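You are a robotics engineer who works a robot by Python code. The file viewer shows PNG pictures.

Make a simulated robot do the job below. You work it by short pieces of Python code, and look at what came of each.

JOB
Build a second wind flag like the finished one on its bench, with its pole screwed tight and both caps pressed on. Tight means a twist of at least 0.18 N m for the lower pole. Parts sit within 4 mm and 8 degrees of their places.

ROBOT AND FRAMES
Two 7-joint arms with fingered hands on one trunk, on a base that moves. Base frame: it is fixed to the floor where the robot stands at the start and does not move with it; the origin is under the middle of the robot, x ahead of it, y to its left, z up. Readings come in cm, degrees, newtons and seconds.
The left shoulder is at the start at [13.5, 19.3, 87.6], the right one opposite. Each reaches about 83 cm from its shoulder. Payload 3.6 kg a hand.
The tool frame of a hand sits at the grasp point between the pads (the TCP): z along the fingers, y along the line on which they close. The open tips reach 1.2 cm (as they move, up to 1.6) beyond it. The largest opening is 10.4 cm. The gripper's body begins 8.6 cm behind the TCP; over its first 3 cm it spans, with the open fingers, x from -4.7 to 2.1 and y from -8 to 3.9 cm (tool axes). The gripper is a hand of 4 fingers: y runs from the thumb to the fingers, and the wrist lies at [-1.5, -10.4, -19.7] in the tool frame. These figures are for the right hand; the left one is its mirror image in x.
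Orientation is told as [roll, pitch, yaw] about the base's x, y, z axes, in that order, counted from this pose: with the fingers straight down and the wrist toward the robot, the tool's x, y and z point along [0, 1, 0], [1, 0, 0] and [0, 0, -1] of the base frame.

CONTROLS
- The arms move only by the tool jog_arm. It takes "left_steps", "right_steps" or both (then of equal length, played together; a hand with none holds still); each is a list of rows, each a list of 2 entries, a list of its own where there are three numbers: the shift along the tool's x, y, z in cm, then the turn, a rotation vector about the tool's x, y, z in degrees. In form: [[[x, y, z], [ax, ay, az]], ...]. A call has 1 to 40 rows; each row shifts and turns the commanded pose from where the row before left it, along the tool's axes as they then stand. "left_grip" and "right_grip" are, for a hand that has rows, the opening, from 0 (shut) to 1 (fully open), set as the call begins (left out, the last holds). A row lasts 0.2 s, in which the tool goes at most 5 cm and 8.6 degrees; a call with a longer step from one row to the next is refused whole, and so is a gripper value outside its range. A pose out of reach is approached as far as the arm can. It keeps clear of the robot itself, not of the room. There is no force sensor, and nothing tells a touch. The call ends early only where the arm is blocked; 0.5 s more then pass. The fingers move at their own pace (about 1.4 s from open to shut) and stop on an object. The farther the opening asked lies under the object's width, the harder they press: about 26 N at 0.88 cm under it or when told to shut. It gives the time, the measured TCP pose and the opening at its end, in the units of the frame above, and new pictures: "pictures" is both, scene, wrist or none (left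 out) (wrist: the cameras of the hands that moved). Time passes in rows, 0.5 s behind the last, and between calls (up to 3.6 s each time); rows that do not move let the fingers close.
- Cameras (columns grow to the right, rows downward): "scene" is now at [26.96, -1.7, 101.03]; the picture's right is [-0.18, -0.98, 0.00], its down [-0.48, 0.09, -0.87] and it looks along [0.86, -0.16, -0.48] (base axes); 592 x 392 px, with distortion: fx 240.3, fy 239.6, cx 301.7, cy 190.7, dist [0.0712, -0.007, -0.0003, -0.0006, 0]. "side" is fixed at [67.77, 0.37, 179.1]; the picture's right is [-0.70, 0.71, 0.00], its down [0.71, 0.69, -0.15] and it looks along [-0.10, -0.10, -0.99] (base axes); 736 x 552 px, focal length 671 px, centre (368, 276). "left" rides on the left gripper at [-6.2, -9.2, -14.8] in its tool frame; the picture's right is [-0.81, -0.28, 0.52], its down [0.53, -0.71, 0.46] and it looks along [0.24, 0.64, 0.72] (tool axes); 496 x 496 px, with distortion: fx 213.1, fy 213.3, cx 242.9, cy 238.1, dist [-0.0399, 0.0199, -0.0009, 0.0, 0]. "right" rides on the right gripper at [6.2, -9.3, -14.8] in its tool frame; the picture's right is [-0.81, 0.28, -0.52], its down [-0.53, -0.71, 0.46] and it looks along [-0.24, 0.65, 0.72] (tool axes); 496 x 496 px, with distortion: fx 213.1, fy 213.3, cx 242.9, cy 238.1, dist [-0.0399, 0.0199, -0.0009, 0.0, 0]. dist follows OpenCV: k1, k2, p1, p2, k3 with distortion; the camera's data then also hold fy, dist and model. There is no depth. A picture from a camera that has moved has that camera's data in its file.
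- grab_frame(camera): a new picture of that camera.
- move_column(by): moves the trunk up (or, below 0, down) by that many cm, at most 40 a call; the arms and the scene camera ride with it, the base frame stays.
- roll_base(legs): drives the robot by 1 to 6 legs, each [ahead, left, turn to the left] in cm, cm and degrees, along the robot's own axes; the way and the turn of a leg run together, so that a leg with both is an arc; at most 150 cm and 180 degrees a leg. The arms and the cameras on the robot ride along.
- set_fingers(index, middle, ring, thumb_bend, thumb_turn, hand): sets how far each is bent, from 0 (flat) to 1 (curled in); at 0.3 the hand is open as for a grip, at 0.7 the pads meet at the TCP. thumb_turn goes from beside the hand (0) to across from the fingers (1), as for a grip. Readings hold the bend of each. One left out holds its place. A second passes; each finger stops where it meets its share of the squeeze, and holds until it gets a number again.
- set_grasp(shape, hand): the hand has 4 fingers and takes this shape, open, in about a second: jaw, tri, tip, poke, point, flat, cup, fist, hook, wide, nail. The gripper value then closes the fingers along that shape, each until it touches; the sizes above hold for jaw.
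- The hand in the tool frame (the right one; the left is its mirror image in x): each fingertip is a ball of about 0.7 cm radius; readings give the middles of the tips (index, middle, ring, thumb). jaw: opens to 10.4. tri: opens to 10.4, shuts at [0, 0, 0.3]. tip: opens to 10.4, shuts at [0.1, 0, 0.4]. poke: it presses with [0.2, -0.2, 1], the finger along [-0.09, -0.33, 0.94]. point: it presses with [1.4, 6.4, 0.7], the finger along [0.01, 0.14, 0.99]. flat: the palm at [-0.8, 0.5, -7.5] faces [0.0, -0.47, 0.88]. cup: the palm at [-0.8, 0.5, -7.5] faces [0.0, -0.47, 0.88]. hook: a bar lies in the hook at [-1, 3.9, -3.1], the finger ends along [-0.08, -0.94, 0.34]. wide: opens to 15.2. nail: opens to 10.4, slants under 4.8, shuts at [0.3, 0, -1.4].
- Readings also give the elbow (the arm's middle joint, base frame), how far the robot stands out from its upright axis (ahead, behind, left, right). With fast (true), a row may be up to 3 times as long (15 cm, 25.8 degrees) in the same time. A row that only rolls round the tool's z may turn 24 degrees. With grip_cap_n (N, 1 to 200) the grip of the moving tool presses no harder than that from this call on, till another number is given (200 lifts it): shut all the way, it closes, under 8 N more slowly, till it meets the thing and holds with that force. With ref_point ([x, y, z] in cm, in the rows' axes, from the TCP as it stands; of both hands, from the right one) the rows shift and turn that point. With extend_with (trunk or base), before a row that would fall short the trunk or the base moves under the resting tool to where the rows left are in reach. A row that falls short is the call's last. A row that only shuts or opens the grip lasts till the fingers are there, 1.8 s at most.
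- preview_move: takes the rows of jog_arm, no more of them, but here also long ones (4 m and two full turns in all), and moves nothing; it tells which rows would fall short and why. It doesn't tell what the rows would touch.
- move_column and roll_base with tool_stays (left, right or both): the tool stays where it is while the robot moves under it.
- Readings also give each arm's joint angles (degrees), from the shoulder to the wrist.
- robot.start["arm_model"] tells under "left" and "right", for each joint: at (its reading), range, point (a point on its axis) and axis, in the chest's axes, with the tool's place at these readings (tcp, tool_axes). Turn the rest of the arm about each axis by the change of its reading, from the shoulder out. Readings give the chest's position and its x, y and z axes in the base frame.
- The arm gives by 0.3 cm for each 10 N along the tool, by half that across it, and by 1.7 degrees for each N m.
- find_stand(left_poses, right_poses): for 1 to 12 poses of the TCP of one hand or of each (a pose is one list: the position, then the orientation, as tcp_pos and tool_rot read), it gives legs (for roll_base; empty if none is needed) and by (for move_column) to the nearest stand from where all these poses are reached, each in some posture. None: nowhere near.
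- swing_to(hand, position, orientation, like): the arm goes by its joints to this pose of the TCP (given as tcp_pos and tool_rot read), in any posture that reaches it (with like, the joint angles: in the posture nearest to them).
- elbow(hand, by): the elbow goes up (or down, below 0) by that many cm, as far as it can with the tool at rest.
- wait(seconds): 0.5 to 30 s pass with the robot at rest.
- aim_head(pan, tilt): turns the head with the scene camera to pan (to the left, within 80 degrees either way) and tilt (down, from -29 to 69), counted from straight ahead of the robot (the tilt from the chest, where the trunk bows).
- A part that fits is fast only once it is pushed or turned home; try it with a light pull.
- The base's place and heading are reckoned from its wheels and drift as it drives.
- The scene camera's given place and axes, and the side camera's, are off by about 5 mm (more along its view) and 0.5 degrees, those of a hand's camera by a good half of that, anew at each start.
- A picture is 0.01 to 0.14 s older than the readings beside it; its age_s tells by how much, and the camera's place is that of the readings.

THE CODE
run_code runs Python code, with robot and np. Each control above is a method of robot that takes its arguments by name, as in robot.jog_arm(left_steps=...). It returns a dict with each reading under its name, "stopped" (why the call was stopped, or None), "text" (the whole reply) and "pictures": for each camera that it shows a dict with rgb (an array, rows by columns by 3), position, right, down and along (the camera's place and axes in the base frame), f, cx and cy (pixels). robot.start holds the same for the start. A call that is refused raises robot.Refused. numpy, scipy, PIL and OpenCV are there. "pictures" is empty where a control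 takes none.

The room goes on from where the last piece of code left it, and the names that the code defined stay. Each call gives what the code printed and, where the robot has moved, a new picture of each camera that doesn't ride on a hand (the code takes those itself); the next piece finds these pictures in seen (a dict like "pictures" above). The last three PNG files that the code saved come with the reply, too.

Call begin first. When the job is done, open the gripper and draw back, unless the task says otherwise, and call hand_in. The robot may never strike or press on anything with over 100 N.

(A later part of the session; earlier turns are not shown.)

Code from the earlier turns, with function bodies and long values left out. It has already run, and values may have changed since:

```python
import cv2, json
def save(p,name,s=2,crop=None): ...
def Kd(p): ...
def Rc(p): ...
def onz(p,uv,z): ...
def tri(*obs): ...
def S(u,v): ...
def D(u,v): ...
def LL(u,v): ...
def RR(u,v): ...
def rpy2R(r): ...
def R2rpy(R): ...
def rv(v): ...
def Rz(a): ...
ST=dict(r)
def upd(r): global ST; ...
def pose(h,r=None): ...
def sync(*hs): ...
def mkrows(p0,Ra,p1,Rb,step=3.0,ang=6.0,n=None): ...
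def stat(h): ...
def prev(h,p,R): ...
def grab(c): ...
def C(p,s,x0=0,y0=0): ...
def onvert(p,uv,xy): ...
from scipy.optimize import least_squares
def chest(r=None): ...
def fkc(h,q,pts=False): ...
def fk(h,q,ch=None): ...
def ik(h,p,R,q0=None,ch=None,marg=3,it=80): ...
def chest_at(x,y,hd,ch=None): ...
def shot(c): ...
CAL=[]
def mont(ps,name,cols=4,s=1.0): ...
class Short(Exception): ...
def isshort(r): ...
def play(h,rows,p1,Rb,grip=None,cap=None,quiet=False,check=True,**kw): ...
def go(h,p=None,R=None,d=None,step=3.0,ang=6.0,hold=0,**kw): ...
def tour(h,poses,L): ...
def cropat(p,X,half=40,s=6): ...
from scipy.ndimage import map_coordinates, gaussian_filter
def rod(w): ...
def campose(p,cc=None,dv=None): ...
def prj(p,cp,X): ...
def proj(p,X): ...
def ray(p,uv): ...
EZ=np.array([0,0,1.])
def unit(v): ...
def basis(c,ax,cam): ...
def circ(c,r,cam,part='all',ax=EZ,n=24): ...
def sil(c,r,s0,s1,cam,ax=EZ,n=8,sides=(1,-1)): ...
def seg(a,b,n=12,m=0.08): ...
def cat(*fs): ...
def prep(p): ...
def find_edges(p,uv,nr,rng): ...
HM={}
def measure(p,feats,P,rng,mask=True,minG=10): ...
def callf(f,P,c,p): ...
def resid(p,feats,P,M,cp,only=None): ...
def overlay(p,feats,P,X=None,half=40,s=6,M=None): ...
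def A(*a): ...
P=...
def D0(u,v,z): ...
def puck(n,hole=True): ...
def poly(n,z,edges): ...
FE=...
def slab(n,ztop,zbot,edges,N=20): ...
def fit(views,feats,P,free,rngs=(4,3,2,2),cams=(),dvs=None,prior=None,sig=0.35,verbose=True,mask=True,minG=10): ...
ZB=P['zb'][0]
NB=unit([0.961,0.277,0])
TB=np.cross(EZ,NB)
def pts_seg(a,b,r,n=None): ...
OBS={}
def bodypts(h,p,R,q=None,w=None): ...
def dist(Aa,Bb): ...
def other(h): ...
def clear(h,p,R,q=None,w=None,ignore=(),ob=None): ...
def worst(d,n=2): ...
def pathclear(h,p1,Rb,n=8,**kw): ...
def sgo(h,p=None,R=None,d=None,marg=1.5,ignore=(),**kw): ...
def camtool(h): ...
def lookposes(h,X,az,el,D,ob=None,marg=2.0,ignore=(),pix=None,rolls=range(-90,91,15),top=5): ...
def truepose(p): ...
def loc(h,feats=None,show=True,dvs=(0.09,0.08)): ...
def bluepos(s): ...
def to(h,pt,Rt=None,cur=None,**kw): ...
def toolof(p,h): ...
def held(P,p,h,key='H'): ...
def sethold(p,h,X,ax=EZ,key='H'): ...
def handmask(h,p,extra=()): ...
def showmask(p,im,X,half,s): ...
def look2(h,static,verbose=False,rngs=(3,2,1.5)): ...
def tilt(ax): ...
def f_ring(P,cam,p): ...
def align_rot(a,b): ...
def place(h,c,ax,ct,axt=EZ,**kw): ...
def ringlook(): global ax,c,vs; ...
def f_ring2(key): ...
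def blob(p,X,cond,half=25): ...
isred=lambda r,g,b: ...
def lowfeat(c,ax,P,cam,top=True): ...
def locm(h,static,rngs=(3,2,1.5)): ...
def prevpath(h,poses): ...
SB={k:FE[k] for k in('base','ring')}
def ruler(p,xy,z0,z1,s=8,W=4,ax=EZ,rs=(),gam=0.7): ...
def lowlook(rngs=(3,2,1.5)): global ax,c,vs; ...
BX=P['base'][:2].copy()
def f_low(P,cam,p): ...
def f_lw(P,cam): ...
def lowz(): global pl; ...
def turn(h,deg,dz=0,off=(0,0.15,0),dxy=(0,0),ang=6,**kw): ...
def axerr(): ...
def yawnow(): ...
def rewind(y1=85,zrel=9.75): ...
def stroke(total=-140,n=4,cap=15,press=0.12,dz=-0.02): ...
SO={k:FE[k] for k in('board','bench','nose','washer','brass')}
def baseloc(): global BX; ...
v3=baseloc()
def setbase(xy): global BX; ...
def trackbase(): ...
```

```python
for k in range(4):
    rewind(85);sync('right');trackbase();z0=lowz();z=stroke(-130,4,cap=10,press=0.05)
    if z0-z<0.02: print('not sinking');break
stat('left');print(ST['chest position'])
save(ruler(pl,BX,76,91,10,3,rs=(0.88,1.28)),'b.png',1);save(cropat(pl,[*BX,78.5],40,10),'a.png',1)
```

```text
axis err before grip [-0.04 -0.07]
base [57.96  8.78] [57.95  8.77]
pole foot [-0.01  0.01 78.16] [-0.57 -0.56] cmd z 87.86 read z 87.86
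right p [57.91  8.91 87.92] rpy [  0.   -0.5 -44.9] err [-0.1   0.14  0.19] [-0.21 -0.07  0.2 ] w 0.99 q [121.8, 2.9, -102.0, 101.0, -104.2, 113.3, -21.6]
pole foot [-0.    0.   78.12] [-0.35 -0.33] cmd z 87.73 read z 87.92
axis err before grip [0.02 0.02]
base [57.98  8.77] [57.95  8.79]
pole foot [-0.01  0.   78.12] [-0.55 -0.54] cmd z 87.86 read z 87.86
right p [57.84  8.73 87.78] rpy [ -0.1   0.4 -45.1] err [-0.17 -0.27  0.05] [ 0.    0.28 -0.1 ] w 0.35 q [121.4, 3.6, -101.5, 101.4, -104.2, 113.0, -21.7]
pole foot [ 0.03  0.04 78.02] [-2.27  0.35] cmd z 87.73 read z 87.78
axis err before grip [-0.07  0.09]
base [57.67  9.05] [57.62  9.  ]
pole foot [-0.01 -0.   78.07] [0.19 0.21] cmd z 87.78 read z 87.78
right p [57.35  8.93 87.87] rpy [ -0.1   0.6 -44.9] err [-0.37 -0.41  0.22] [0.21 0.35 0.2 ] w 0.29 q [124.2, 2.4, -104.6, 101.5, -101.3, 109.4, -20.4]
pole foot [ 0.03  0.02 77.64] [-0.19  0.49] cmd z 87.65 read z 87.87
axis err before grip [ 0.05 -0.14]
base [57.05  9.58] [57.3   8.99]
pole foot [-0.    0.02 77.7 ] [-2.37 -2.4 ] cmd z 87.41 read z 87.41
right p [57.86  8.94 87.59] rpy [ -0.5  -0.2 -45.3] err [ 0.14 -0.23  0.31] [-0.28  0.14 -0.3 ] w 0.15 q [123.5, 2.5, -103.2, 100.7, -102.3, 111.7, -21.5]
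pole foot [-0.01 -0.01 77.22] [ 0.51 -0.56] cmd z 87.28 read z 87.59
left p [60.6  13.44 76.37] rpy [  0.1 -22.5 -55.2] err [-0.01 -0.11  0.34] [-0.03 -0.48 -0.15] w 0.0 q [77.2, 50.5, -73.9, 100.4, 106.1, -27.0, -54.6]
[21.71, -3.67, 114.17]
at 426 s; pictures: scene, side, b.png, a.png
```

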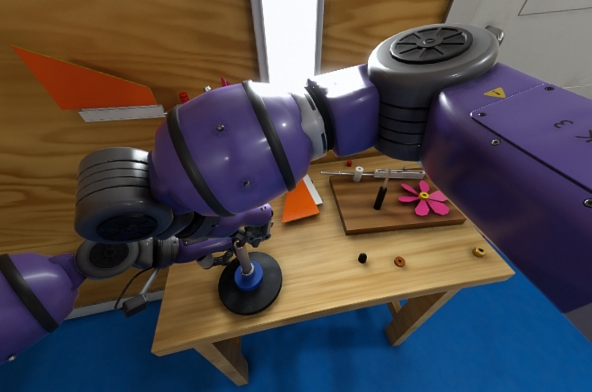

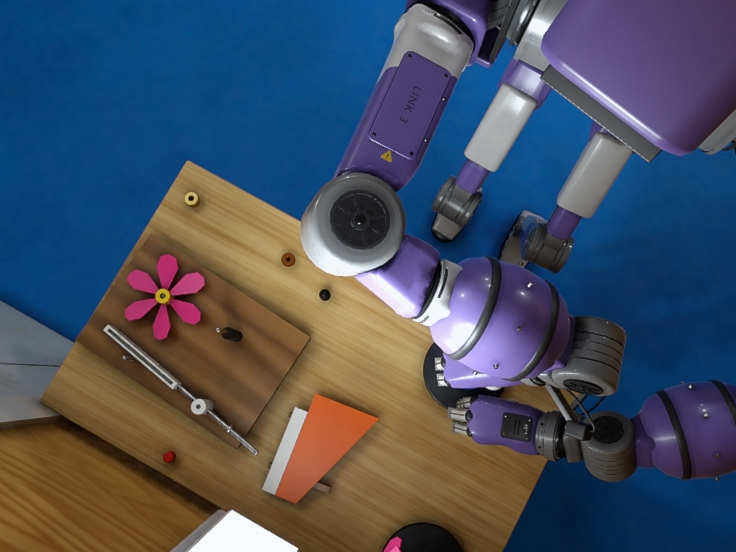

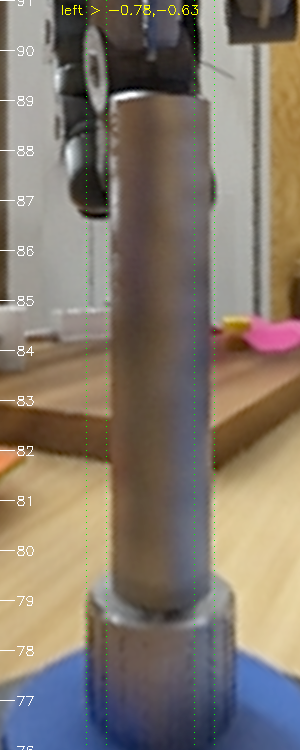

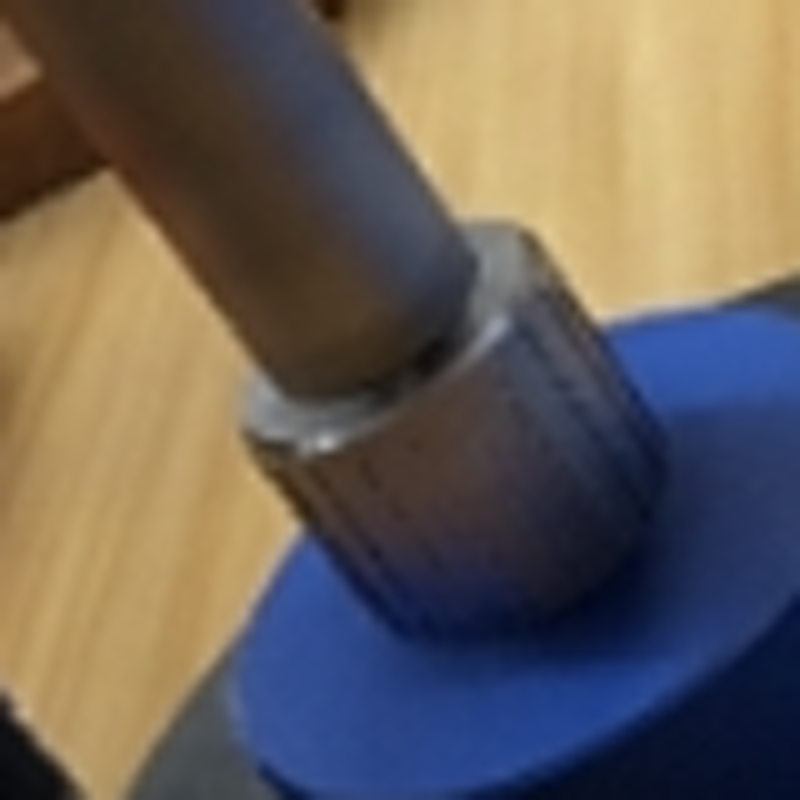

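```python
s=shot('scene');fit([s],{**SO,'v':FE['vane']},P,[],rngs=(3,2,1.5),dvs=(0.15,0.15),verbose=False)
print(onz(s,(250.5,283.5),ZB+0.8));setbase(onz(s,(250.5,283.5),ZB+0.8)[:2])
p=shot('left');p['mask']=handmask('left',p);fit([p],SO,P,[],rngs=(3,2,1.5),dvs=(0.09,0.08),verbose=False)
pr=shot('right');pr['mask']=handmask('right',pr)
fit([s,p,pr],{'b':FE['base']},P,[('base',(0,1))],rngs=(8,6,4,3,2,1.5));setbase(P['base'][:2].copy());print(BX)
pt,Rt=pose('right');print('pole in tool',Rt.T@(A(*BX,88)-pt),ST['right_fingertips'])
mont([overlay(p,SB,P,s=1),overlay(pr,SB,P,s=1),overlay(s,SB,P,[*BX,80],62,4)],'a.png',3,1.3)
```

```text
[55.67  9.94 75.09]
rng 1.5 n 112 med|r| 0.367 frac>1px 0.02
[56.36 10.19]
pole in tool [-0.19 -1.94 -0.42] [[0.75, 1.25, 0.22], [-0.93, 0.42, 0.4], [-2.42, -0.4, -6.58], [0.1, 0.2, -0.01]]
at 426 s; pictures: a.png
```

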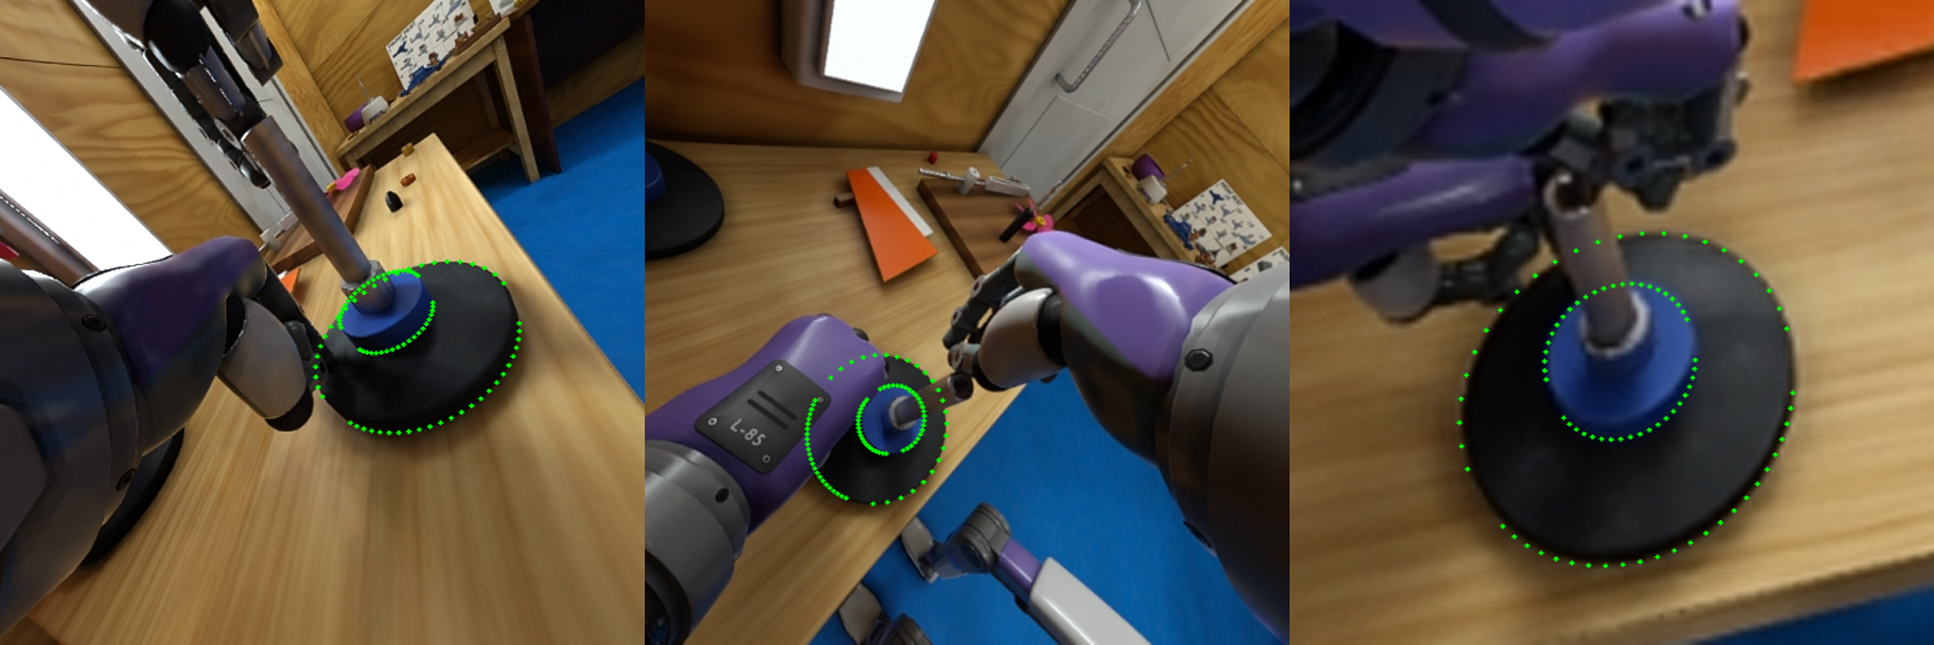

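```python
sync('right');Rt=pose('right')[1]
go('right',d=0.8*Rt[:,1]+[0,0,0.4],step=0.3,hold=1)
go('right',d=0.5*Rt[:,1]+[0,0,4.5],step=0.8,hold=1)
go('right',grip=0.38,hold=1)
turn('right',65,ang=8)
go('left',d=[0,0,2.5],step=0.5,hold=1)
def baseloc(cams=('scene','left','right','side'),rngs=(5,3,2,1.5)):
    vs=[]
    for cn in cams:
        p=shot(cn)
        if cn in('left','right'): p['mask']=handmask(cn,p)
        if cn!='side':
            try: fit([p],{**SO,'v':FE['vane']} if cn=='scene' else SO,P,[],rngs=(3,2,1.5),dvs=(0.15,0.15) if cn=='scene' else (0.09,0.08),verbose=False)
            except ValueError: pass
        vs.append(p)
    Q={k:x.copy() for k,x in P.items()};fit(vs,{'b':FE['base']},Q,[('base',(0,1))],rngs=rngs);setbase(Q['base'][:2].copy());print('base',BX);return vs
v4=baseloc();lowz()
mont([overlay(v,SB,P,[*BX,78],h_,s_) for v,h_,s_ in zip(v4,(50,100,66,50),(4,2,3,4))],'a.png',4)
save(ruler(pl,BX,76,91,10,3,rs=(0.88,1.28)),'b.png',1)
```

```text
right p [58.29  8.6  87.78] rpy [ -0.7  -0.1 -44.9] err [-0.13  0.23 -0.21] [-0.07  0.21  0.4 ] w 0.16 q [127.8, 2.3, -107.6, 100.9, -98.8, 106.8, -21.5]
right p [58.76  8.26 92.37] rpy [ -0.7  -0.3 -44.9] err [-0.01  0.24 -0.12] [-0.21  0.07  0.4 ] w 0.16 q [137.4, 2.4, -109.3, 102.0, -90.4, 103.5, -23.4]
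right p [58.76  8.27 92.34] rpy [ -0.7  -0.3 -44.9] err [-0.01  0.25 -0.15] [-0.21  0.07  0.4 ] w 3.83 q [137.4, 2.4, -109.3, 102.0, -90.5, 103.5, -23.4]
right p [58.73  8.14 92.34] rpy [-0.6 -0.2 20. ] err [-0.01  0.28 -0.15] [-0.09 -0.03  0.3 ] w 3.83 q [142.8, 20.6, -114.3, 126.9, -120.3, 74.8, -69.9]
left p [60.6  13.78 78.55] rpy [  0.  -22.3 -55. ] err [-0.01  0.23  0.02] [ 0.08 -0.29  0.01] w 0.0 q [79.1, 51.7, -74.0, 102.8, 104.0, -27.8, -50.2]
rng 1.5 n 173 med|r| 0.288 frac>1px 0.02
base [56.4  10.15]
pole foot [-0.01 -0.   77.23] [0.21 0.06] cmd z 92.49 read z 92.32
at 435 s; pictures: scene, side, a.png, b.png
```

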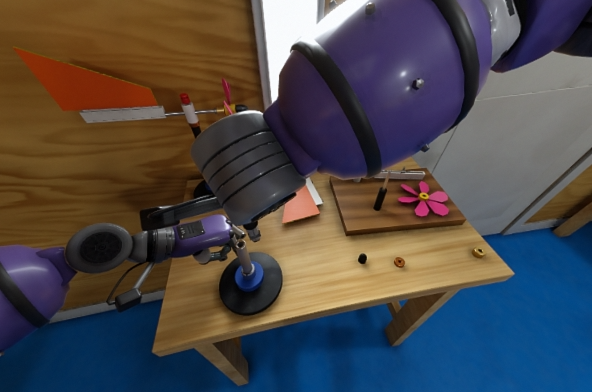

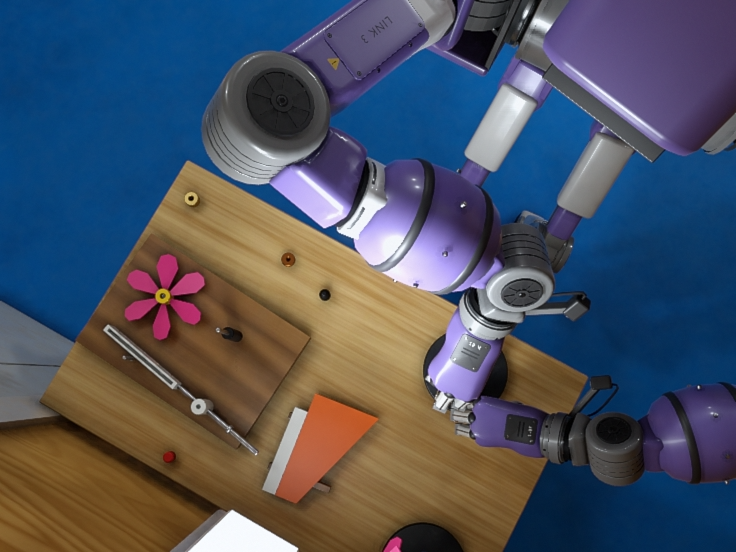

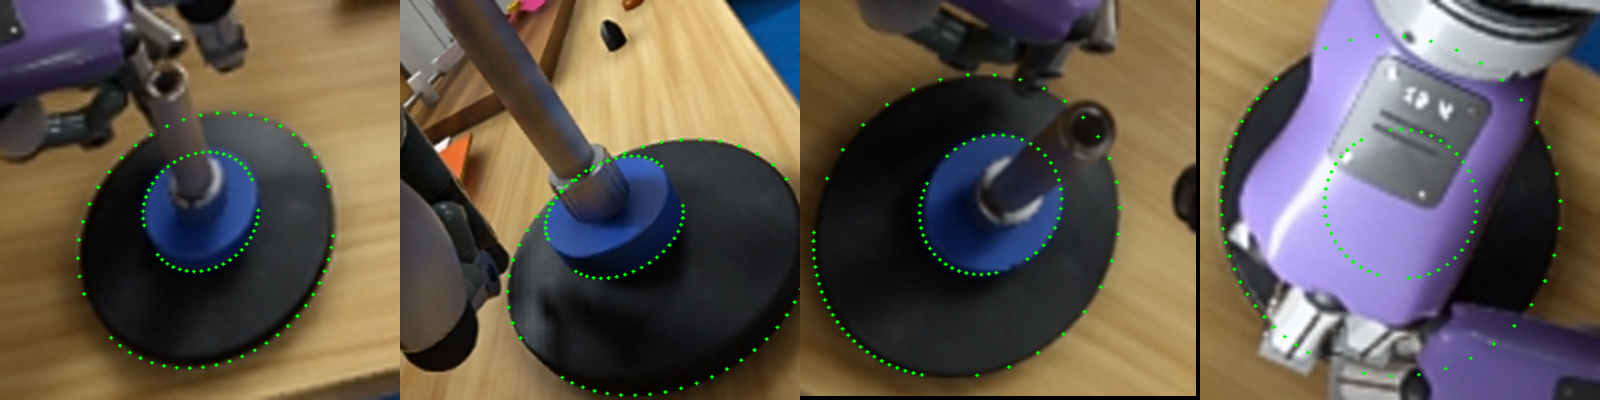

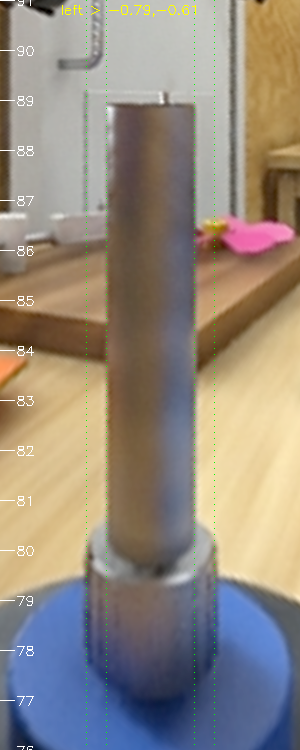

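```python
P['lw']=A(*BX,78.05,0,0)
def topview(p,xy,R=7,s=30,zf=None):
    g=np.arange(-R,R,1/s);Y,X=np.meshgrid(-g,-g);r=np.hypot(X,Y)
    Zz=ZB+np.interp(r,[0,2.75,6.2,6.5],[2.2,2.15,1.35,1.1]) if zf is None else zf+0*r
    uv=prj(p,campose(p),np.c_[X.ravel()+xy[0],Y.ravel()+xy[1],Zz.ravel()]).reshape(*X.shape,2).astype(np.float32)
    im=cv2.remap(p['rgb'],uv[...,0],uv[...,1],cv2.INTER_CUBIC).astype(np.float32).mean(2);m=((r>2.9)&(r<6.0)).astype(np.float32)
    l=np.log(im+8);a=gaussian_filter(l*m,3)/(gaussian_filter(m,3)+1e-6)-gaussian_filter(l*m,18)/(gaussian_filter(m,18)+1e-6)
    return a*m
def vis(a,k=1500): return np.repeat(np.clip(128+a*k,0,255).astype(np.uint8)[...,None],3,2)
mont([vis(topview(CAL[i],[57.41,8.98])) for i in(14,19,21)]+[vis(topview(v,BX)) for v in v4[:3]],'a.png',3)
```

```text
at 435 s; pictures: a.png
```

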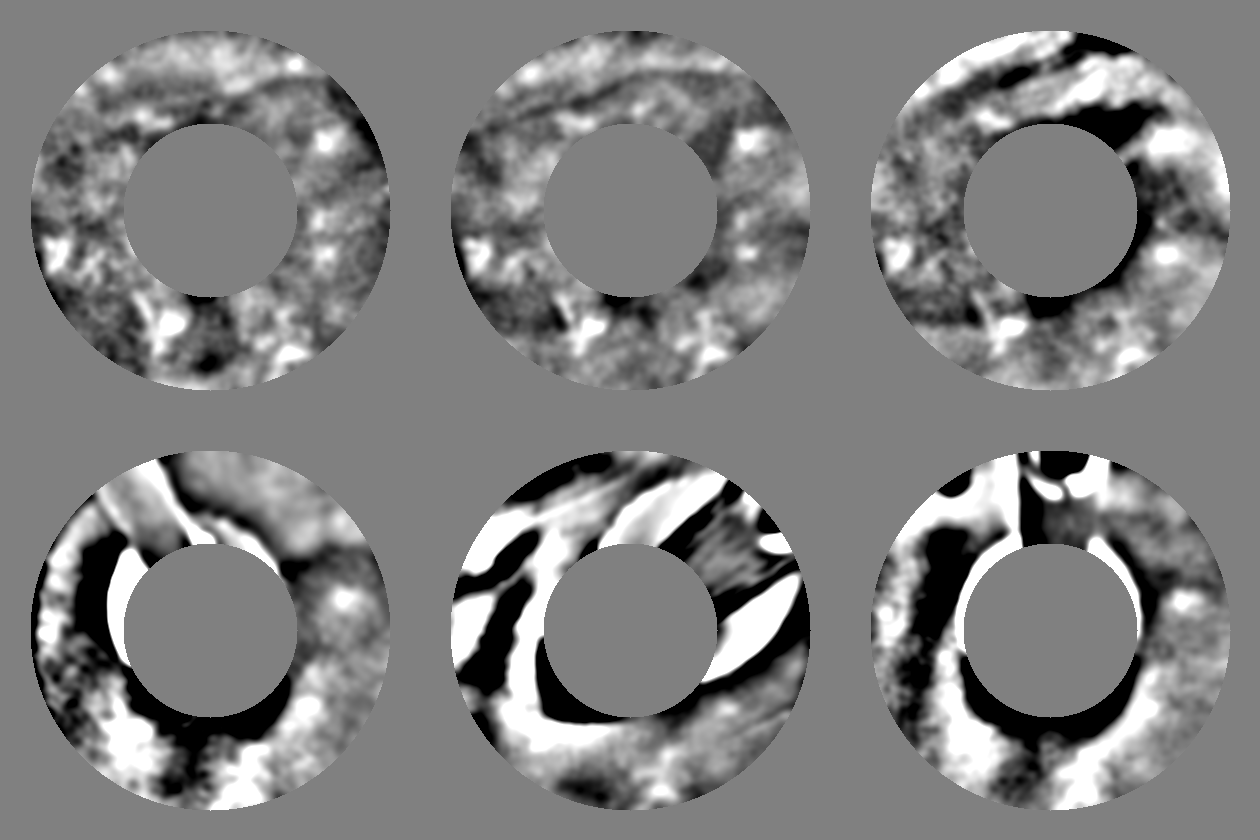

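```python
def spot(p,guess):
    a=topview(p,BX);g=np.arange(-7,7,1/30);Y,X=np.meshgrid(-g,-g)
    w=np.hypot(X-4.5*np.cos(np.radians(guess)),Y-4.5*np.sin(np.radians(guess)))<1.0
    a=np.where(w,gaussian_filter(a,3),-9);i=np.unravel_index(a.argmax(),a.shape);return round(float(np.degrees(np.arctan2(Y[i],X[i]))),1),round(float(np.hypot(X[i],Y[i])),2)
print(spot(CAL[14],-59) ,spot(v4[0],-77),spot(v4[2],-77))
def knurl(p,z=(78.7,79.6)):
    cp=campose(p);u,w,D=basis(A(*BX,79),EZ,cp[0]);th=np.radians(np.arange(-60,60.1,0.5));zs=np.linspace(*z,10)
    X=A(*BX,0)+zs[:,None,None]*EZ+1.28*(np.cos(th)[None,:,None]*u+np.sin(th)[None,:,None]*w)
    uv=prj(p,cp,X.reshape(-1,3)).reshape(len(zs),len(th),2).astype(np.float32);return cv2.remap(p['rgb'],uv[...,0],uv[...,1],cv2.INTER_CUBIC)
def gripcenter(y1,z=87.6):
    for k in range(4):
        Rg=rpy2R([0,0,y1]);tg=A(*BX,z)-Rg@A(0.1,0.05,0)
        if k>0 and np.linalg.norm(tg-pose('right')[0])<0.12: break
        to('right',tg,Rg if k==0 else None,hold=1,quiet=True,step=1)
    print('axis err',axerr())
sync('right');gripcenter(45,91.5);gripcenter(45)
go('right',grip=0.0,cap=5,hold=1,quiet=True);go('right',grip=0.0,cap=200,hold=2)
LOG=[]
def rec(tag,g):
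    pr=shot('right');pr['mask']=handmask('right',pr);fit([pr],{**SO,'v':FE['vane']},P,[],rngs=(3,2,1.5),dvs=(0.09,0.08),verbose=False)
    pl=shot('left');pl['mask']=handmask('left',pl);fit([pl],SB,P,[],rngs=(3,2,1.5),dvs=(0.09,0.08),verbose=False)
    Q={k:x.copy() for k,x in P.items()};fit([pr],{'b':FE['base']},Q,[('base',(0,1))],rngs=(3,2,1.5),verbose=False)
    sp=spot(pr,g);T=np.array(ST['right_fingertips'])
    print(tag,'cmd yaw %.2f read %.1f fit %.2f'%(yawnow(),ST['right_tool_rot'][2],R2rpy(truepose(pr)[1])[2]),'base',Q['base'][:2]-BX,'spot',sp,'tips',T[0],T[1],T[3]);LOG.append((pr,pl));return sp[0]
g=rec('grip',-77)
for i in range(3):
    turn('right',-10,ang=3,quiet=True);g=rec('turn',g-5)
    if abs(ST['right_fingertips'][3][0])>0.7: break
mont([vis(topview(l[0],BX),900) for l in LOG],'a.png',4)
mont([cv2.resize(knurl(l[1]),(960,80)) for l in LOG],'b.png',1)
```

```text
(-52.5, 3.61) (-76.9, 4.55) (-78.0, 4.5)
axis err [-0.05 -0.29]
axis err [-0.05  0.03]
right p [56.38 10.01 87.66] rpy [-0.1  0.1 45. ] err [-0.04 -0.14 -0.01] [-0.21  0.07 -0.  ] w 0.87 q [138.1, 23.8, -116.0, 128.3, -130.6, 60.5, -88.2]
grip cmd yaw 45.00 read 45.0 fit 44.96 base [ 0.05 -0.02] spot (-76.4, 4.53) tips [0.93 1.14 0.45] [-0.79  1.14  0.36] [-0.06 -1.23  0.3 ]
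turn cmd yaw 35.00 read 35.0 fit 34.93 base [ 0.03 -0.01] spot (-77.1, 4.48) tips [1.09 1.19 0.38] [-1.16  0.23 -0.03] [-0.18 -0.92  0.21]
turn cmd yaw 25.00 read 24.9 fit 24.85 base [-0.21  0.09] spot (-82.4, 4.3) tips [1.   1.23 0.43] [-1.06  0.01 -0.1 ] [-0.47 -0.87  0.09]
turn cmd yaw 15.00 read 15.0 fit 15.07 base [-0.22  0.08] spot (-83.0, 4.37) tips [1.12 1.2  0.44] [-1.07  0.08 -0.03] [-0.56 -0.82  0.04]
at 447 s; pictures: scene, side, a.png, b.png
```

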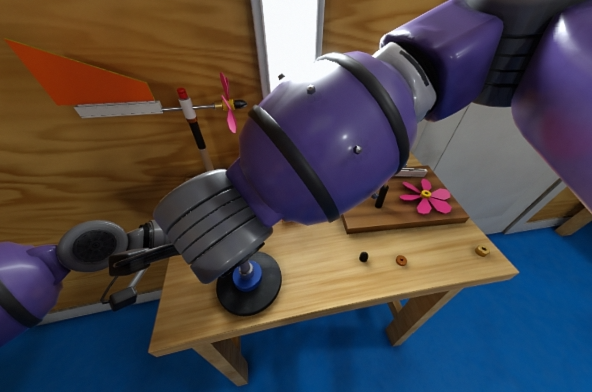

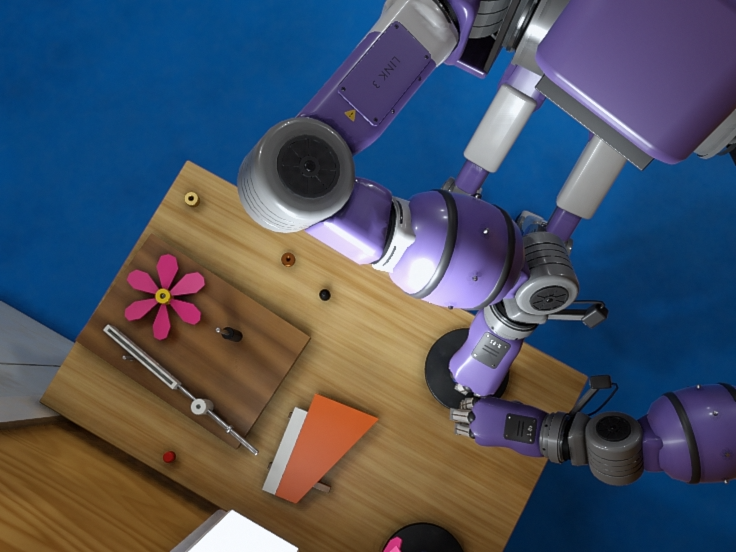

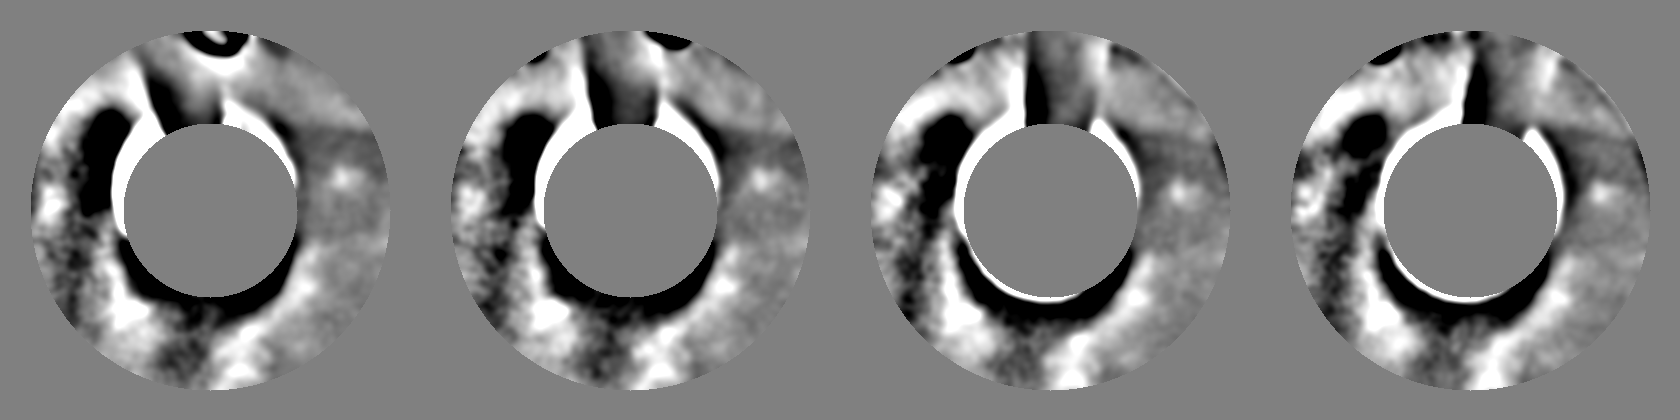

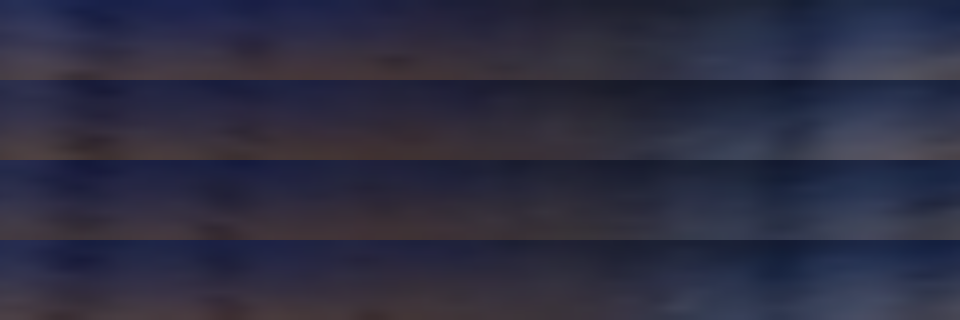

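```python
def relpose(pa,pb,mask=None,z=ZB):
    """tiny hand motion between two pictures, from tracked points on the bench plane; returns shift at TCP and turn (base axes)"""
    ga=cv2.cvtColor(pa['rgb'],cv2.COLOR_RGB2GRAY).astype(np.float32);gb=cv2.cvtColor(pb['rgb'],cv2.COLOR_RGB2GRAY).astype(np.float32)
    def hp(g): l=np.log(g+10);return gaussian_filter(l,1.0)-gaussian_filter(l,5)
    ha,hb=hp(ga),hp(gb);gy,gx=np.gradient(ha);cp=campose(pa);h=pa['cam']
    vv,uu=np.mgrid[8:488:2,8:488:2];uv=np.c_[uu.ravel(),vv.ravel()].astype(float);K,d=Kd(pa)
    xn=cv2.undistortPoints(uv[:,None],K,d)[:,0];V=np.c_[xn,np.ones(len(xn))]@cp[1].T
    t1=(z-cp[0][2])/np.minimum(V[:,2],-1e-6);X=cp[0]+V*t1[:,None];nn=X@NB;tt=X@TB
    onb=(nn>49)&(nn<92)&(tt<11)&(tt>-61)&(np.hypot(*(X[:,:2]-BX).T)>9)
    t2=(95-cp[0]@NB)/np.maximum(V@NB,1e-6);Xw=cp[0]+V*t2[:,None];onw=(t2<t1)&(t2<150)
    t3=(0-cp[0][2])/np.minimum(V[:,2],-1e-6);X=np.where(onw[:,None],Xw,X)
    mk=cv2.dilate(np.maximum(HM[h],pa['mask']),np.ones((25,25),np.uint8));ok=(onb|onw)&(mk[vv.ravel(),uu.ravel()]==0)
    X=X[ok];uv=uv[ok];I=ha[uv[:,1].astype(int),uv[:,0].astype(int)];pt=truepose(pa)[0]
    def res(x):
        Q=rod(x[3:]);q=prj(pa,(pt+Q@(cp[0]-pt)+x[:3],Q@cp[1]),X);return map_coordinates(hb,[q[:,1],q[:,0]],order=1,mode='nearest')-I
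    s=least_squares(res,np.zeros(6),loss='cauchy',f_scale=0.01,diff_step=None,x_scale=0.1,jac=lambda x:np.array([(res(x+e*0.02)-res(x-e*0.02))/0.04 for e in np.eye(6)]).T,max_nfev=30)
    return s.x
def mshot(h): p=shot(h);p['mask']=handmask(h,p);return p
pa=mshot('right');go('right',grip=0.38,hold=3);pb=mshot('right');print(relpose(pa,pb))
v4=baseloc(('scene','left','right'))
```

```text
right p [56.11 10.14 87.57] rpy [ 0.1  0.2 14.9] err [-0.27 -0.07 -0.1 ] [ 0.02  0.32 -0.1 ] w 3.88 q [135.0, 13.6, -112.0, 124.8, -123.8, 83.1, -60.5]
[ 0.08  0.32  0.11  0.1  -0.03 -0.11]
rng 1.5 n 131 med|r| 0.286 frac>1px 0.12
base [56.13 10.25]
at 449 s; pictures: scene, side
```

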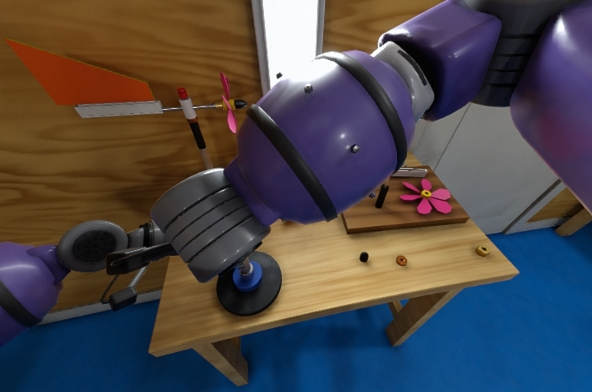

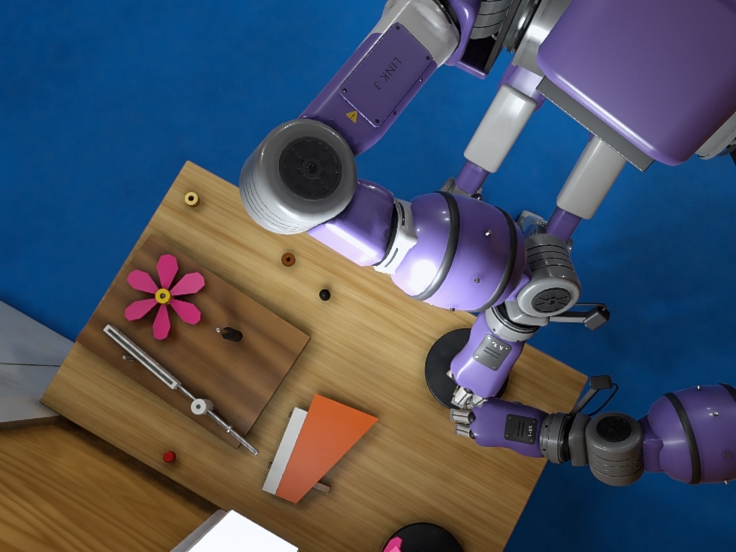

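```python
for p in [l[0] for l in LOG]+[pb]:
    print(p['st']['right_tcp_pos'],p['st']['right_tool_rot'],p['cmd']['right'][0],p['st']['right_joint angles'],p['st']['right_bend'],p['st']['chest position'])
print([k for k in ST.keys()])
go('right',d=[0,0,6],step=1.5)
def sideR(hd,tiltdown=0,roll=0):
    z=A(np.cos(np.radians(hd)),np.sin(np.radians(hd)),0);x=EZ;y=np.cross(z,x);R=np.c_[x,y,z]
    return R@rv([0,-tiltdown,0])
for hd in range(30,151,15):
    R=sideR(hd);pp=A(*BX,85);best=None
    for q0 in(ST['right_joint angles'],[60,30,0,90,0,0,0],[60,40,-20,90,-60,20,-60],[40,40,0,100,60,-20,-150]):
        q,e=ik('right',pp,R,q0)
        if e<0.1: best=q;break
    print(hd,None if best is None else (best.round(),worst(clear('right',pp,R,best,w=4,ignore=('stud',)),3)))
```

```text
[56.38, 10.01, 87.66] [-0.1, 0.1, 45.0] [56.42 10.15 87.67] [138.1, 23.8, -116.0, 128.3, -130.6, 60.5, -88.2] [0.66, 0.67, 1.0, 0.66, 1.0] [22.0, -3.6, 113.05]
[56.28, 9.98, 87.55] [0.2, 0.2, 35.0] [56.4  10.17 87.67] [136.8, 20.9, -114.4, 128.4, -129.8, 69.1, -78.2] [0.66, 0.72, 1.0, 0.67, 1.0] [21.99, -3.76, 113.04]
[56.29, 10.0, 87.57] [-0.1, 0.3, 24.9] [56.39 10.19 87.67] [136.0, 17.1, -113.7, 127.0, -127.3, 76.3, -68.8] [0.65, 0.73, 1.0, 0.67, 1.0] [22.05, -3.68, 113.36]
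[56.18, 9.96, 87.58] [0.1, 0.3, 15.0] [56.38 10.21 87.67] [135.0, 13.8, -112.1, 125.3, -124.0, 83.1, -60.4] [0.65, 0.73, 1.0, 0.67, 1.0] [22.07, -3.68, 113.36]
[56.11, 10.14, 87.57] [0.1, 0.2, 14.9] [56.38 10.21 87.67] [135.0, 13.6, -112.0, 124.8, -123.8, 83.1, -60.5] [0.55, 0.54, 0.95, 0.56, 1.0] [22.08, -3.63, 113.36]
['stopped', 'text', 'clock', 'left_tcp_pos', 'left_tool_rot', 'left_gripper_width', 'left_shape', 'left_bend', 'left_fingertips', 'left_joint angles', 'left_elbow', 'right_tcp_pos', 'right_tool_rot', 'right_gripper_width', 'right_shape', 'right_bend', 'right_fingertips', 'right_joint angles', 'right_elbow', "right joints allow a turn about the tool's z of", 'trunk travel left (down, up)', 'robot x, y, heading', 'stands out', 'chest position', 'chest axes', 'head pan, tilt', 'pictures']
right p [56.46 10.06 93.76] rpy [ 0.1  0.2 14.9] err [ 0.08 -0.15  0.09] [ 0.02  0.32 -0.1 ] w 3.88 q [142.5, 16.7, -104.1, 126.0, -113.1, 85.4, -66.2]
30 (array([  20.,   -6.,  -54.,  103., -100.,  -75.,  169.]), [('other', 1.8), ('bench', 5.7), ('fin', 23.4)])
45 (array([   8.,   -6.,  -42.,  113., -102.,  -45.,  169.]), [('other', 1.9), ('bench', 5.7), ('fin', 22.8)])
60 (array([ -5., -20., -21., 120.,  18.,   2.,  44.]), [('other', 1.2), ('bench', 5.6), ('fin', 22.3)])
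75 (array([  3.,  -7., -19., 123.,  43., -11.,  33.]), [('other', 0.7), ('bench', 5.6), ('fin', 22.0)])
90 (array([  17.,   19.,  -28.,  121., -156.,    9., -105.]), [('other', 0.2), ('bench', 4.6), ('fin', 21.4)])
105 (array([  38.,   39.,  -46.,  116., -160.,   -1.,  -79.]), [('other', -0.0), ('bench', 2.6), ('up', 19.3)])
120 (array([  65.,   48.,  -73.,  107., -161.,  -16.,  -64.]), [('other', -0.5), ('bench', 2.2), ('up', 13.6)])
135 (array([ 102.,   42., -117.,   95., -139.,  -40.,  -70.]), [('other', -1.5), ('bench', 2.2), ('up', 8.5)])
150 (array([ 117.,   25., -142.,   81., -132.,  -63.,  -65.]), [('other', -1.7), ('bench', 2.2), ('up', 5.5)])
at 450 s; pictures: scene, side
```

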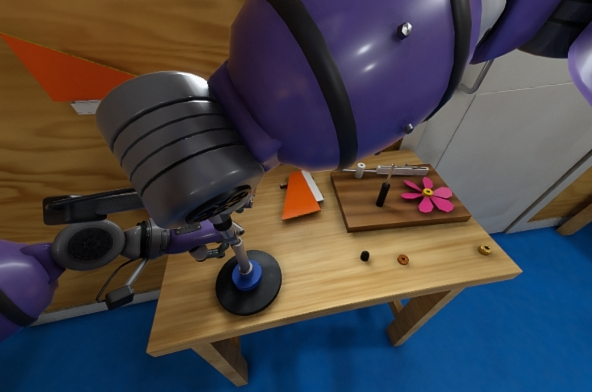

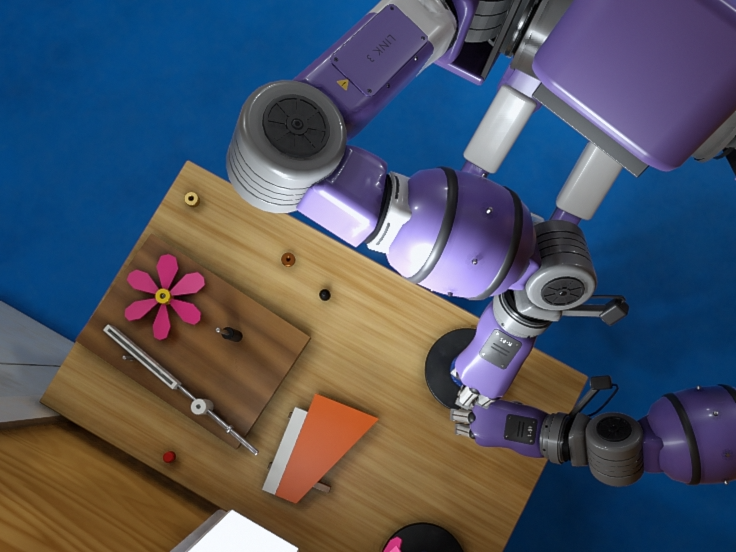

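```python
OBS['stud']=pts_seg([*BX,78],[*BX,88.2],0.9)
print(sideR(90,35))
for tl in(30,40):
  for hd in range(60,136,15):
    R=sideR(hd,tl);pp=A(*BX,79.2)-0.3*R[:,2];best=None
    for q0 in([100,40,-80,110,-140,30,-100],[60,40,-50,110,-150,20,-90]):
        q,e=ik('right',pp,R,q0)
        if e<0.1: best=q;break
    print(tl,hd,R2rpy(R),None if best is None else (best.round(),worst(clear('right',pp,R,best,w=4.2),3)))
```

```text
[[ 0.    1.    0.  ]
 [ 0.57 -0.    0.82]
 [ 0.82  0.   -0.57]]
30 60 [ 60.   0. -30.] None
30 75 [ 60.   0. -15.] None
30 90 [60.  0.  0.] (array([  11.,   -7.,  -14.,  128., -160.,   49., -142.]), [('other', 0.5), ('stud', 1.1), ('bench', 1.7)])
30 105 [60.  0. 15.] (array([  41.,   39.,  -46.,  123., -161.,   32.,  -94.]), [('other', 0.1), ('stud', 1.1), ('bench', 1.7)])
30 120 [60.  0. 30.] (array([  75.,   50.,  -80.,  115., -147.,   13.,  -90.]), [('other', -0.9), ('stud', 1.1), ('bench', 1.7)])
30 135 [60.  0. 45.] (array([ 119.,   37., -134.,  104., -114.,  -20., -103.]), [('other', -1.6), ('stud', 1.1), ('bench', 1.7)])
40 60 [ 50.   0. -30.] (array([ 119.,    1., -136.,  127., -160.,  105.,   28.]), [('stud', 1.1), ('other', 1.5), ('bench', 2.0)])
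40 75 [ 50.   0. -15.] None
40 90 [50.  0.  0.] None
40 105 [50.  0. 15.] (array([  41.,   34.,  -43.,  127., -161.,   49., -102.]), [('other', -0.4), ('stud', 1.1), ('bench', 2.0)])
40 120 [50.  0. 30.] (array([  78.,   49.,  -81.,  119., -150.,   26.,  -90.]), [('other', -1.3), ('stud', 1.1), ('bench', 2.0)])
40 135 [50.  0. 45.] (array([ 110.,   44., -115.,  110., -104.,    3., -125.]), [('other', -1.7), ('stud', 1.1), ('bench', 2.0)])
at 450 s; pictures: none, as the robot has not moved
```

```python
def leftpress(adeg,yaw,pit=-22):
    R=rpy2R([0,pit,yaw]);a=np.radians(adeg);tip=A(BX[0]+5.2*np.cos(a),BX[1]+5.2*np.sin(a),76.42);return tip-R@A(-0.22,0.05,0.28),R
pL,RL=leftpress(88,-35);ql,e=ik('left',pL,RL);print(pL,ql.round(),e);obl=bodypts('left',pL,RL,ql,0.2)
for yaw in range(0,76,15):
    R=rpy2R([38,0,yaw]);pp=A(*BX,79.2)-0.3*R[:,2];q,e=ik('right',pp,R)
    print(yaw,e.round(2),q.round(),worst(clear('right',pp,R,q,w=4.2,ob=obl),3))
R=rpy2R([38,0,50]);print(R)
prevpath('right',[(A(*BX,94)+[4,-5,0],[20,0,50]),(A(*BX,79.2)-7*R[:,2]-1.5*R[:,0],R),(A(*BX,79.2),R),(A(*BX,79.2),[38,0,10])])
prevpath('left',[(pL+[0,0,2.5],RL),(pL,RL)])
```

```text
[56.31 15.71 76.66] [ 63.  61. -64. 122.  41. -22.  15.] 0.0003461867731161056
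0 1.92 [ 139.    2. -144.  131. -161.   71.   11.] [('stud', 1.1), ('other', 1.2), ('bench', 2.4)]
15 0.78 [  44.   27.  -41.  128. -161.   67. -111.] [('other', 0.5), ('stud', 1.1), ('bench', 2.4)]
30 0.02 [ 102.   45. -104.  124. -161.   37.  -70.] [('other', -0.1), ('stud', 1.1), ('bench', 2.4)]
45 0.01 [ 116.   41. -118.  116. -145.   17.  -85.] [('other', -0.7), ('stud', 1.1), ('bench', 2.4)]
60 0.01 [ 135.   25. -144.  106. -120.  -12. -103.] [('other', -1.3), ('stud', 1.1), ('bench', 2.4)]
75 3.46 [  92.   39.  -81.  101.  -85.   46. -169.] [('other', -1.4), ('stud', 1.1), ('bench', 2.4)]
[[-0.6   0.64 -0.47]
 [ 0.51  0.77  0.4 ]
 [ 0.62  0.   -0.79]]
11 right hand would fall short: row 11 (row 11: joint 5 at its end (1 is at the shoulder); short by 0.0 cm and 6.0 degrees; another posture of the arm reaches the last pose; with extend_with the robot looks for a place from which the rows are in reach)
3 every row is in reach
at 450 s; pictures: scene, side
```

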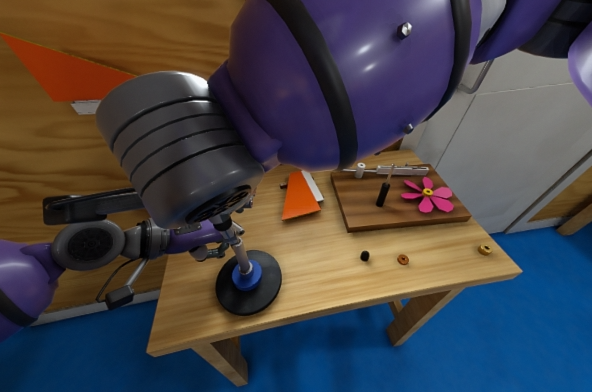

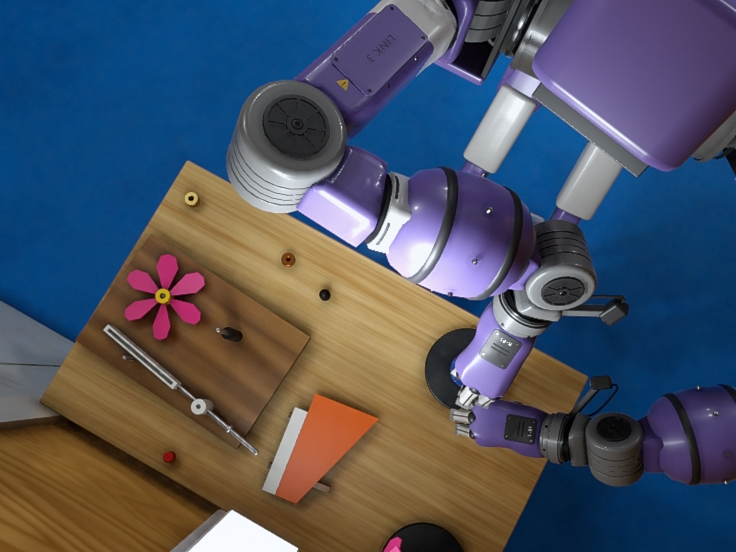

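```python
for ad,yw in((110,-25),(125,-25),(125,-10),(135,-30),(120,-40)):
    pL,RL=leftpress(ad,yw);ql,e=ik('left',pL,RL);obl=bodypts('left',pL,RL,ql,0.2);out=[]
    for yaw in(60,42,25):
        R=rpy2R([38,0,yaw]);pp=A(*BX,79.2)-0.3*R[:,2];q,e2=ik('right',pp,R);out.append(round(clear('right',pp,R,q,w=4.2,ob=obl)['other'],1))
    print(ad,yw,ql.round(),e.round(2),out,worst(clear('left',pL,RL,ql,w=0.2),3))
```

```text
110 -25 [ 45.  59. -50. 130.  18. -33.  32.] 0.02 [np.float64(-0.4), np.float64(0.3), np.float64(1.0)] [('bench', 1.0), ('stud', 1.2), ('other', 7.3)]
125 -25 [ 42.  59. -49. 132.  16. -33.  34.] 0.0 [np.float64(0.5), np.float64(1.2), np.float64(1.8)] [('stud', 0.9), ('bench', 1.0), ('other', 7.1)]
125 -10 [ 32.  49. -42. 137.  -2. -49.  44.] 0.0 [np.float64(0.2), np.float64(1.0), np.float64(1.7)] [('bench', 1.0), ('stud', 1.2), ('other', 6.8)]
135 -30 [ 46.  61. -52. 132.  21. -29.  29.] 0.0 [np.float64(0.5), np.float64(1.3), np.float64(1.6)] [('stud', 0.8), ('bench', 1.0), ('other', 6.9)]
120 -40 [ 65.  65. -69. 125.  47. -18.   8.] 0.0 [np.float64(0.0), np.float64(0.7), np.float64(1.5)] [('stud', 0.8), ('bench', 1.0), ('other', 7.3)]
at 450 s; pictures: none, as the robot has not moved
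```

```python
pL,RL=leftpress(120,-20)
sync()
sgo('left',[59,17.5,80],[0,-22,-40],marg=0.8,step=1.5)
sgo('left',pL+[0,0.5,2.0],RL,marg=0.8,step=1.5,hold=1)
RG=rpy2R([38,0,58]);pG=A(*BX,79.2)-0.3*RG[:,2];back=unit([-RG[0,2],-RG[1,2],0])
sgo('right',A(*BX,94)+6*back,[10,0,40],marg=1)
upd(robot.set_grasp(shape='tip',hand='right'));go('right',grip=0.45,hold=1,quiet=True)
sgo('right',pG+6*back+[0,0,5],RG,marg=1,step=2)
sgo('right',pG+2.5*back+[0,0,1.5],RG,marg=0.5,step=1,hold=1)
vs=look2('right',SB);mont([overlay(v,SB,P,s=2) for v in vs],'a.png',2,0.9)
```

```text
left p [59.27 17.35 80.32] rpy [ -0.2 -22.1 -39.8] err [ 0.27 -0.15  0.32] [-0.21  0.04  0.12] w 0.0 q [82.0, 63.4, -74.2, 118.0, 70.9, -21.1, -6.7]
left p [53.98 15.6  78.94] rpy [  0.1 -22.4 -19.9] err [0.52 0.09 0.28] [-0.05 -0.41  0.14] w 0.0 q [50.3, 61.7, -53.4, 136.8, 10.1, -40.4, 46.2]
right p [61.15  7.33 93.79] rpy [10.1  0.  40. ] err [-0.06  0.26 -0.21] [0.08 0.06 0.  ] w 3.88 q [138.8, 40.8, -103.9, 126.0, -114.0, 56.7, -104.3]
right p [61.15  7.15 84.35] rpy [38.1  0.  57.8] err [-0.22  0.18 -0.09] [ 0.05  0.08 -0.2 ] w 4.47 q [112.3, 47.5, -98.8, 104.6, -67.7, 31.5, -170.5]
right p [58.38  8.98 80.77] rpy [37.9 -0.1 57.9] err [-0.02  0.15 -0.17] [ 0.03 -0.14 -0.1 ] w 4.47 q [111.3, 43.9, -105.1, 106.6, -76.1, 23.4, -163.3]
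dv [-0.1  -0.11 -0.04  0.02  0.03  0.01] [ 0.09 -0.12 -0.06  0.01  0.07  0.  ]
at 461 s; pictures: scene, side, a.png
```

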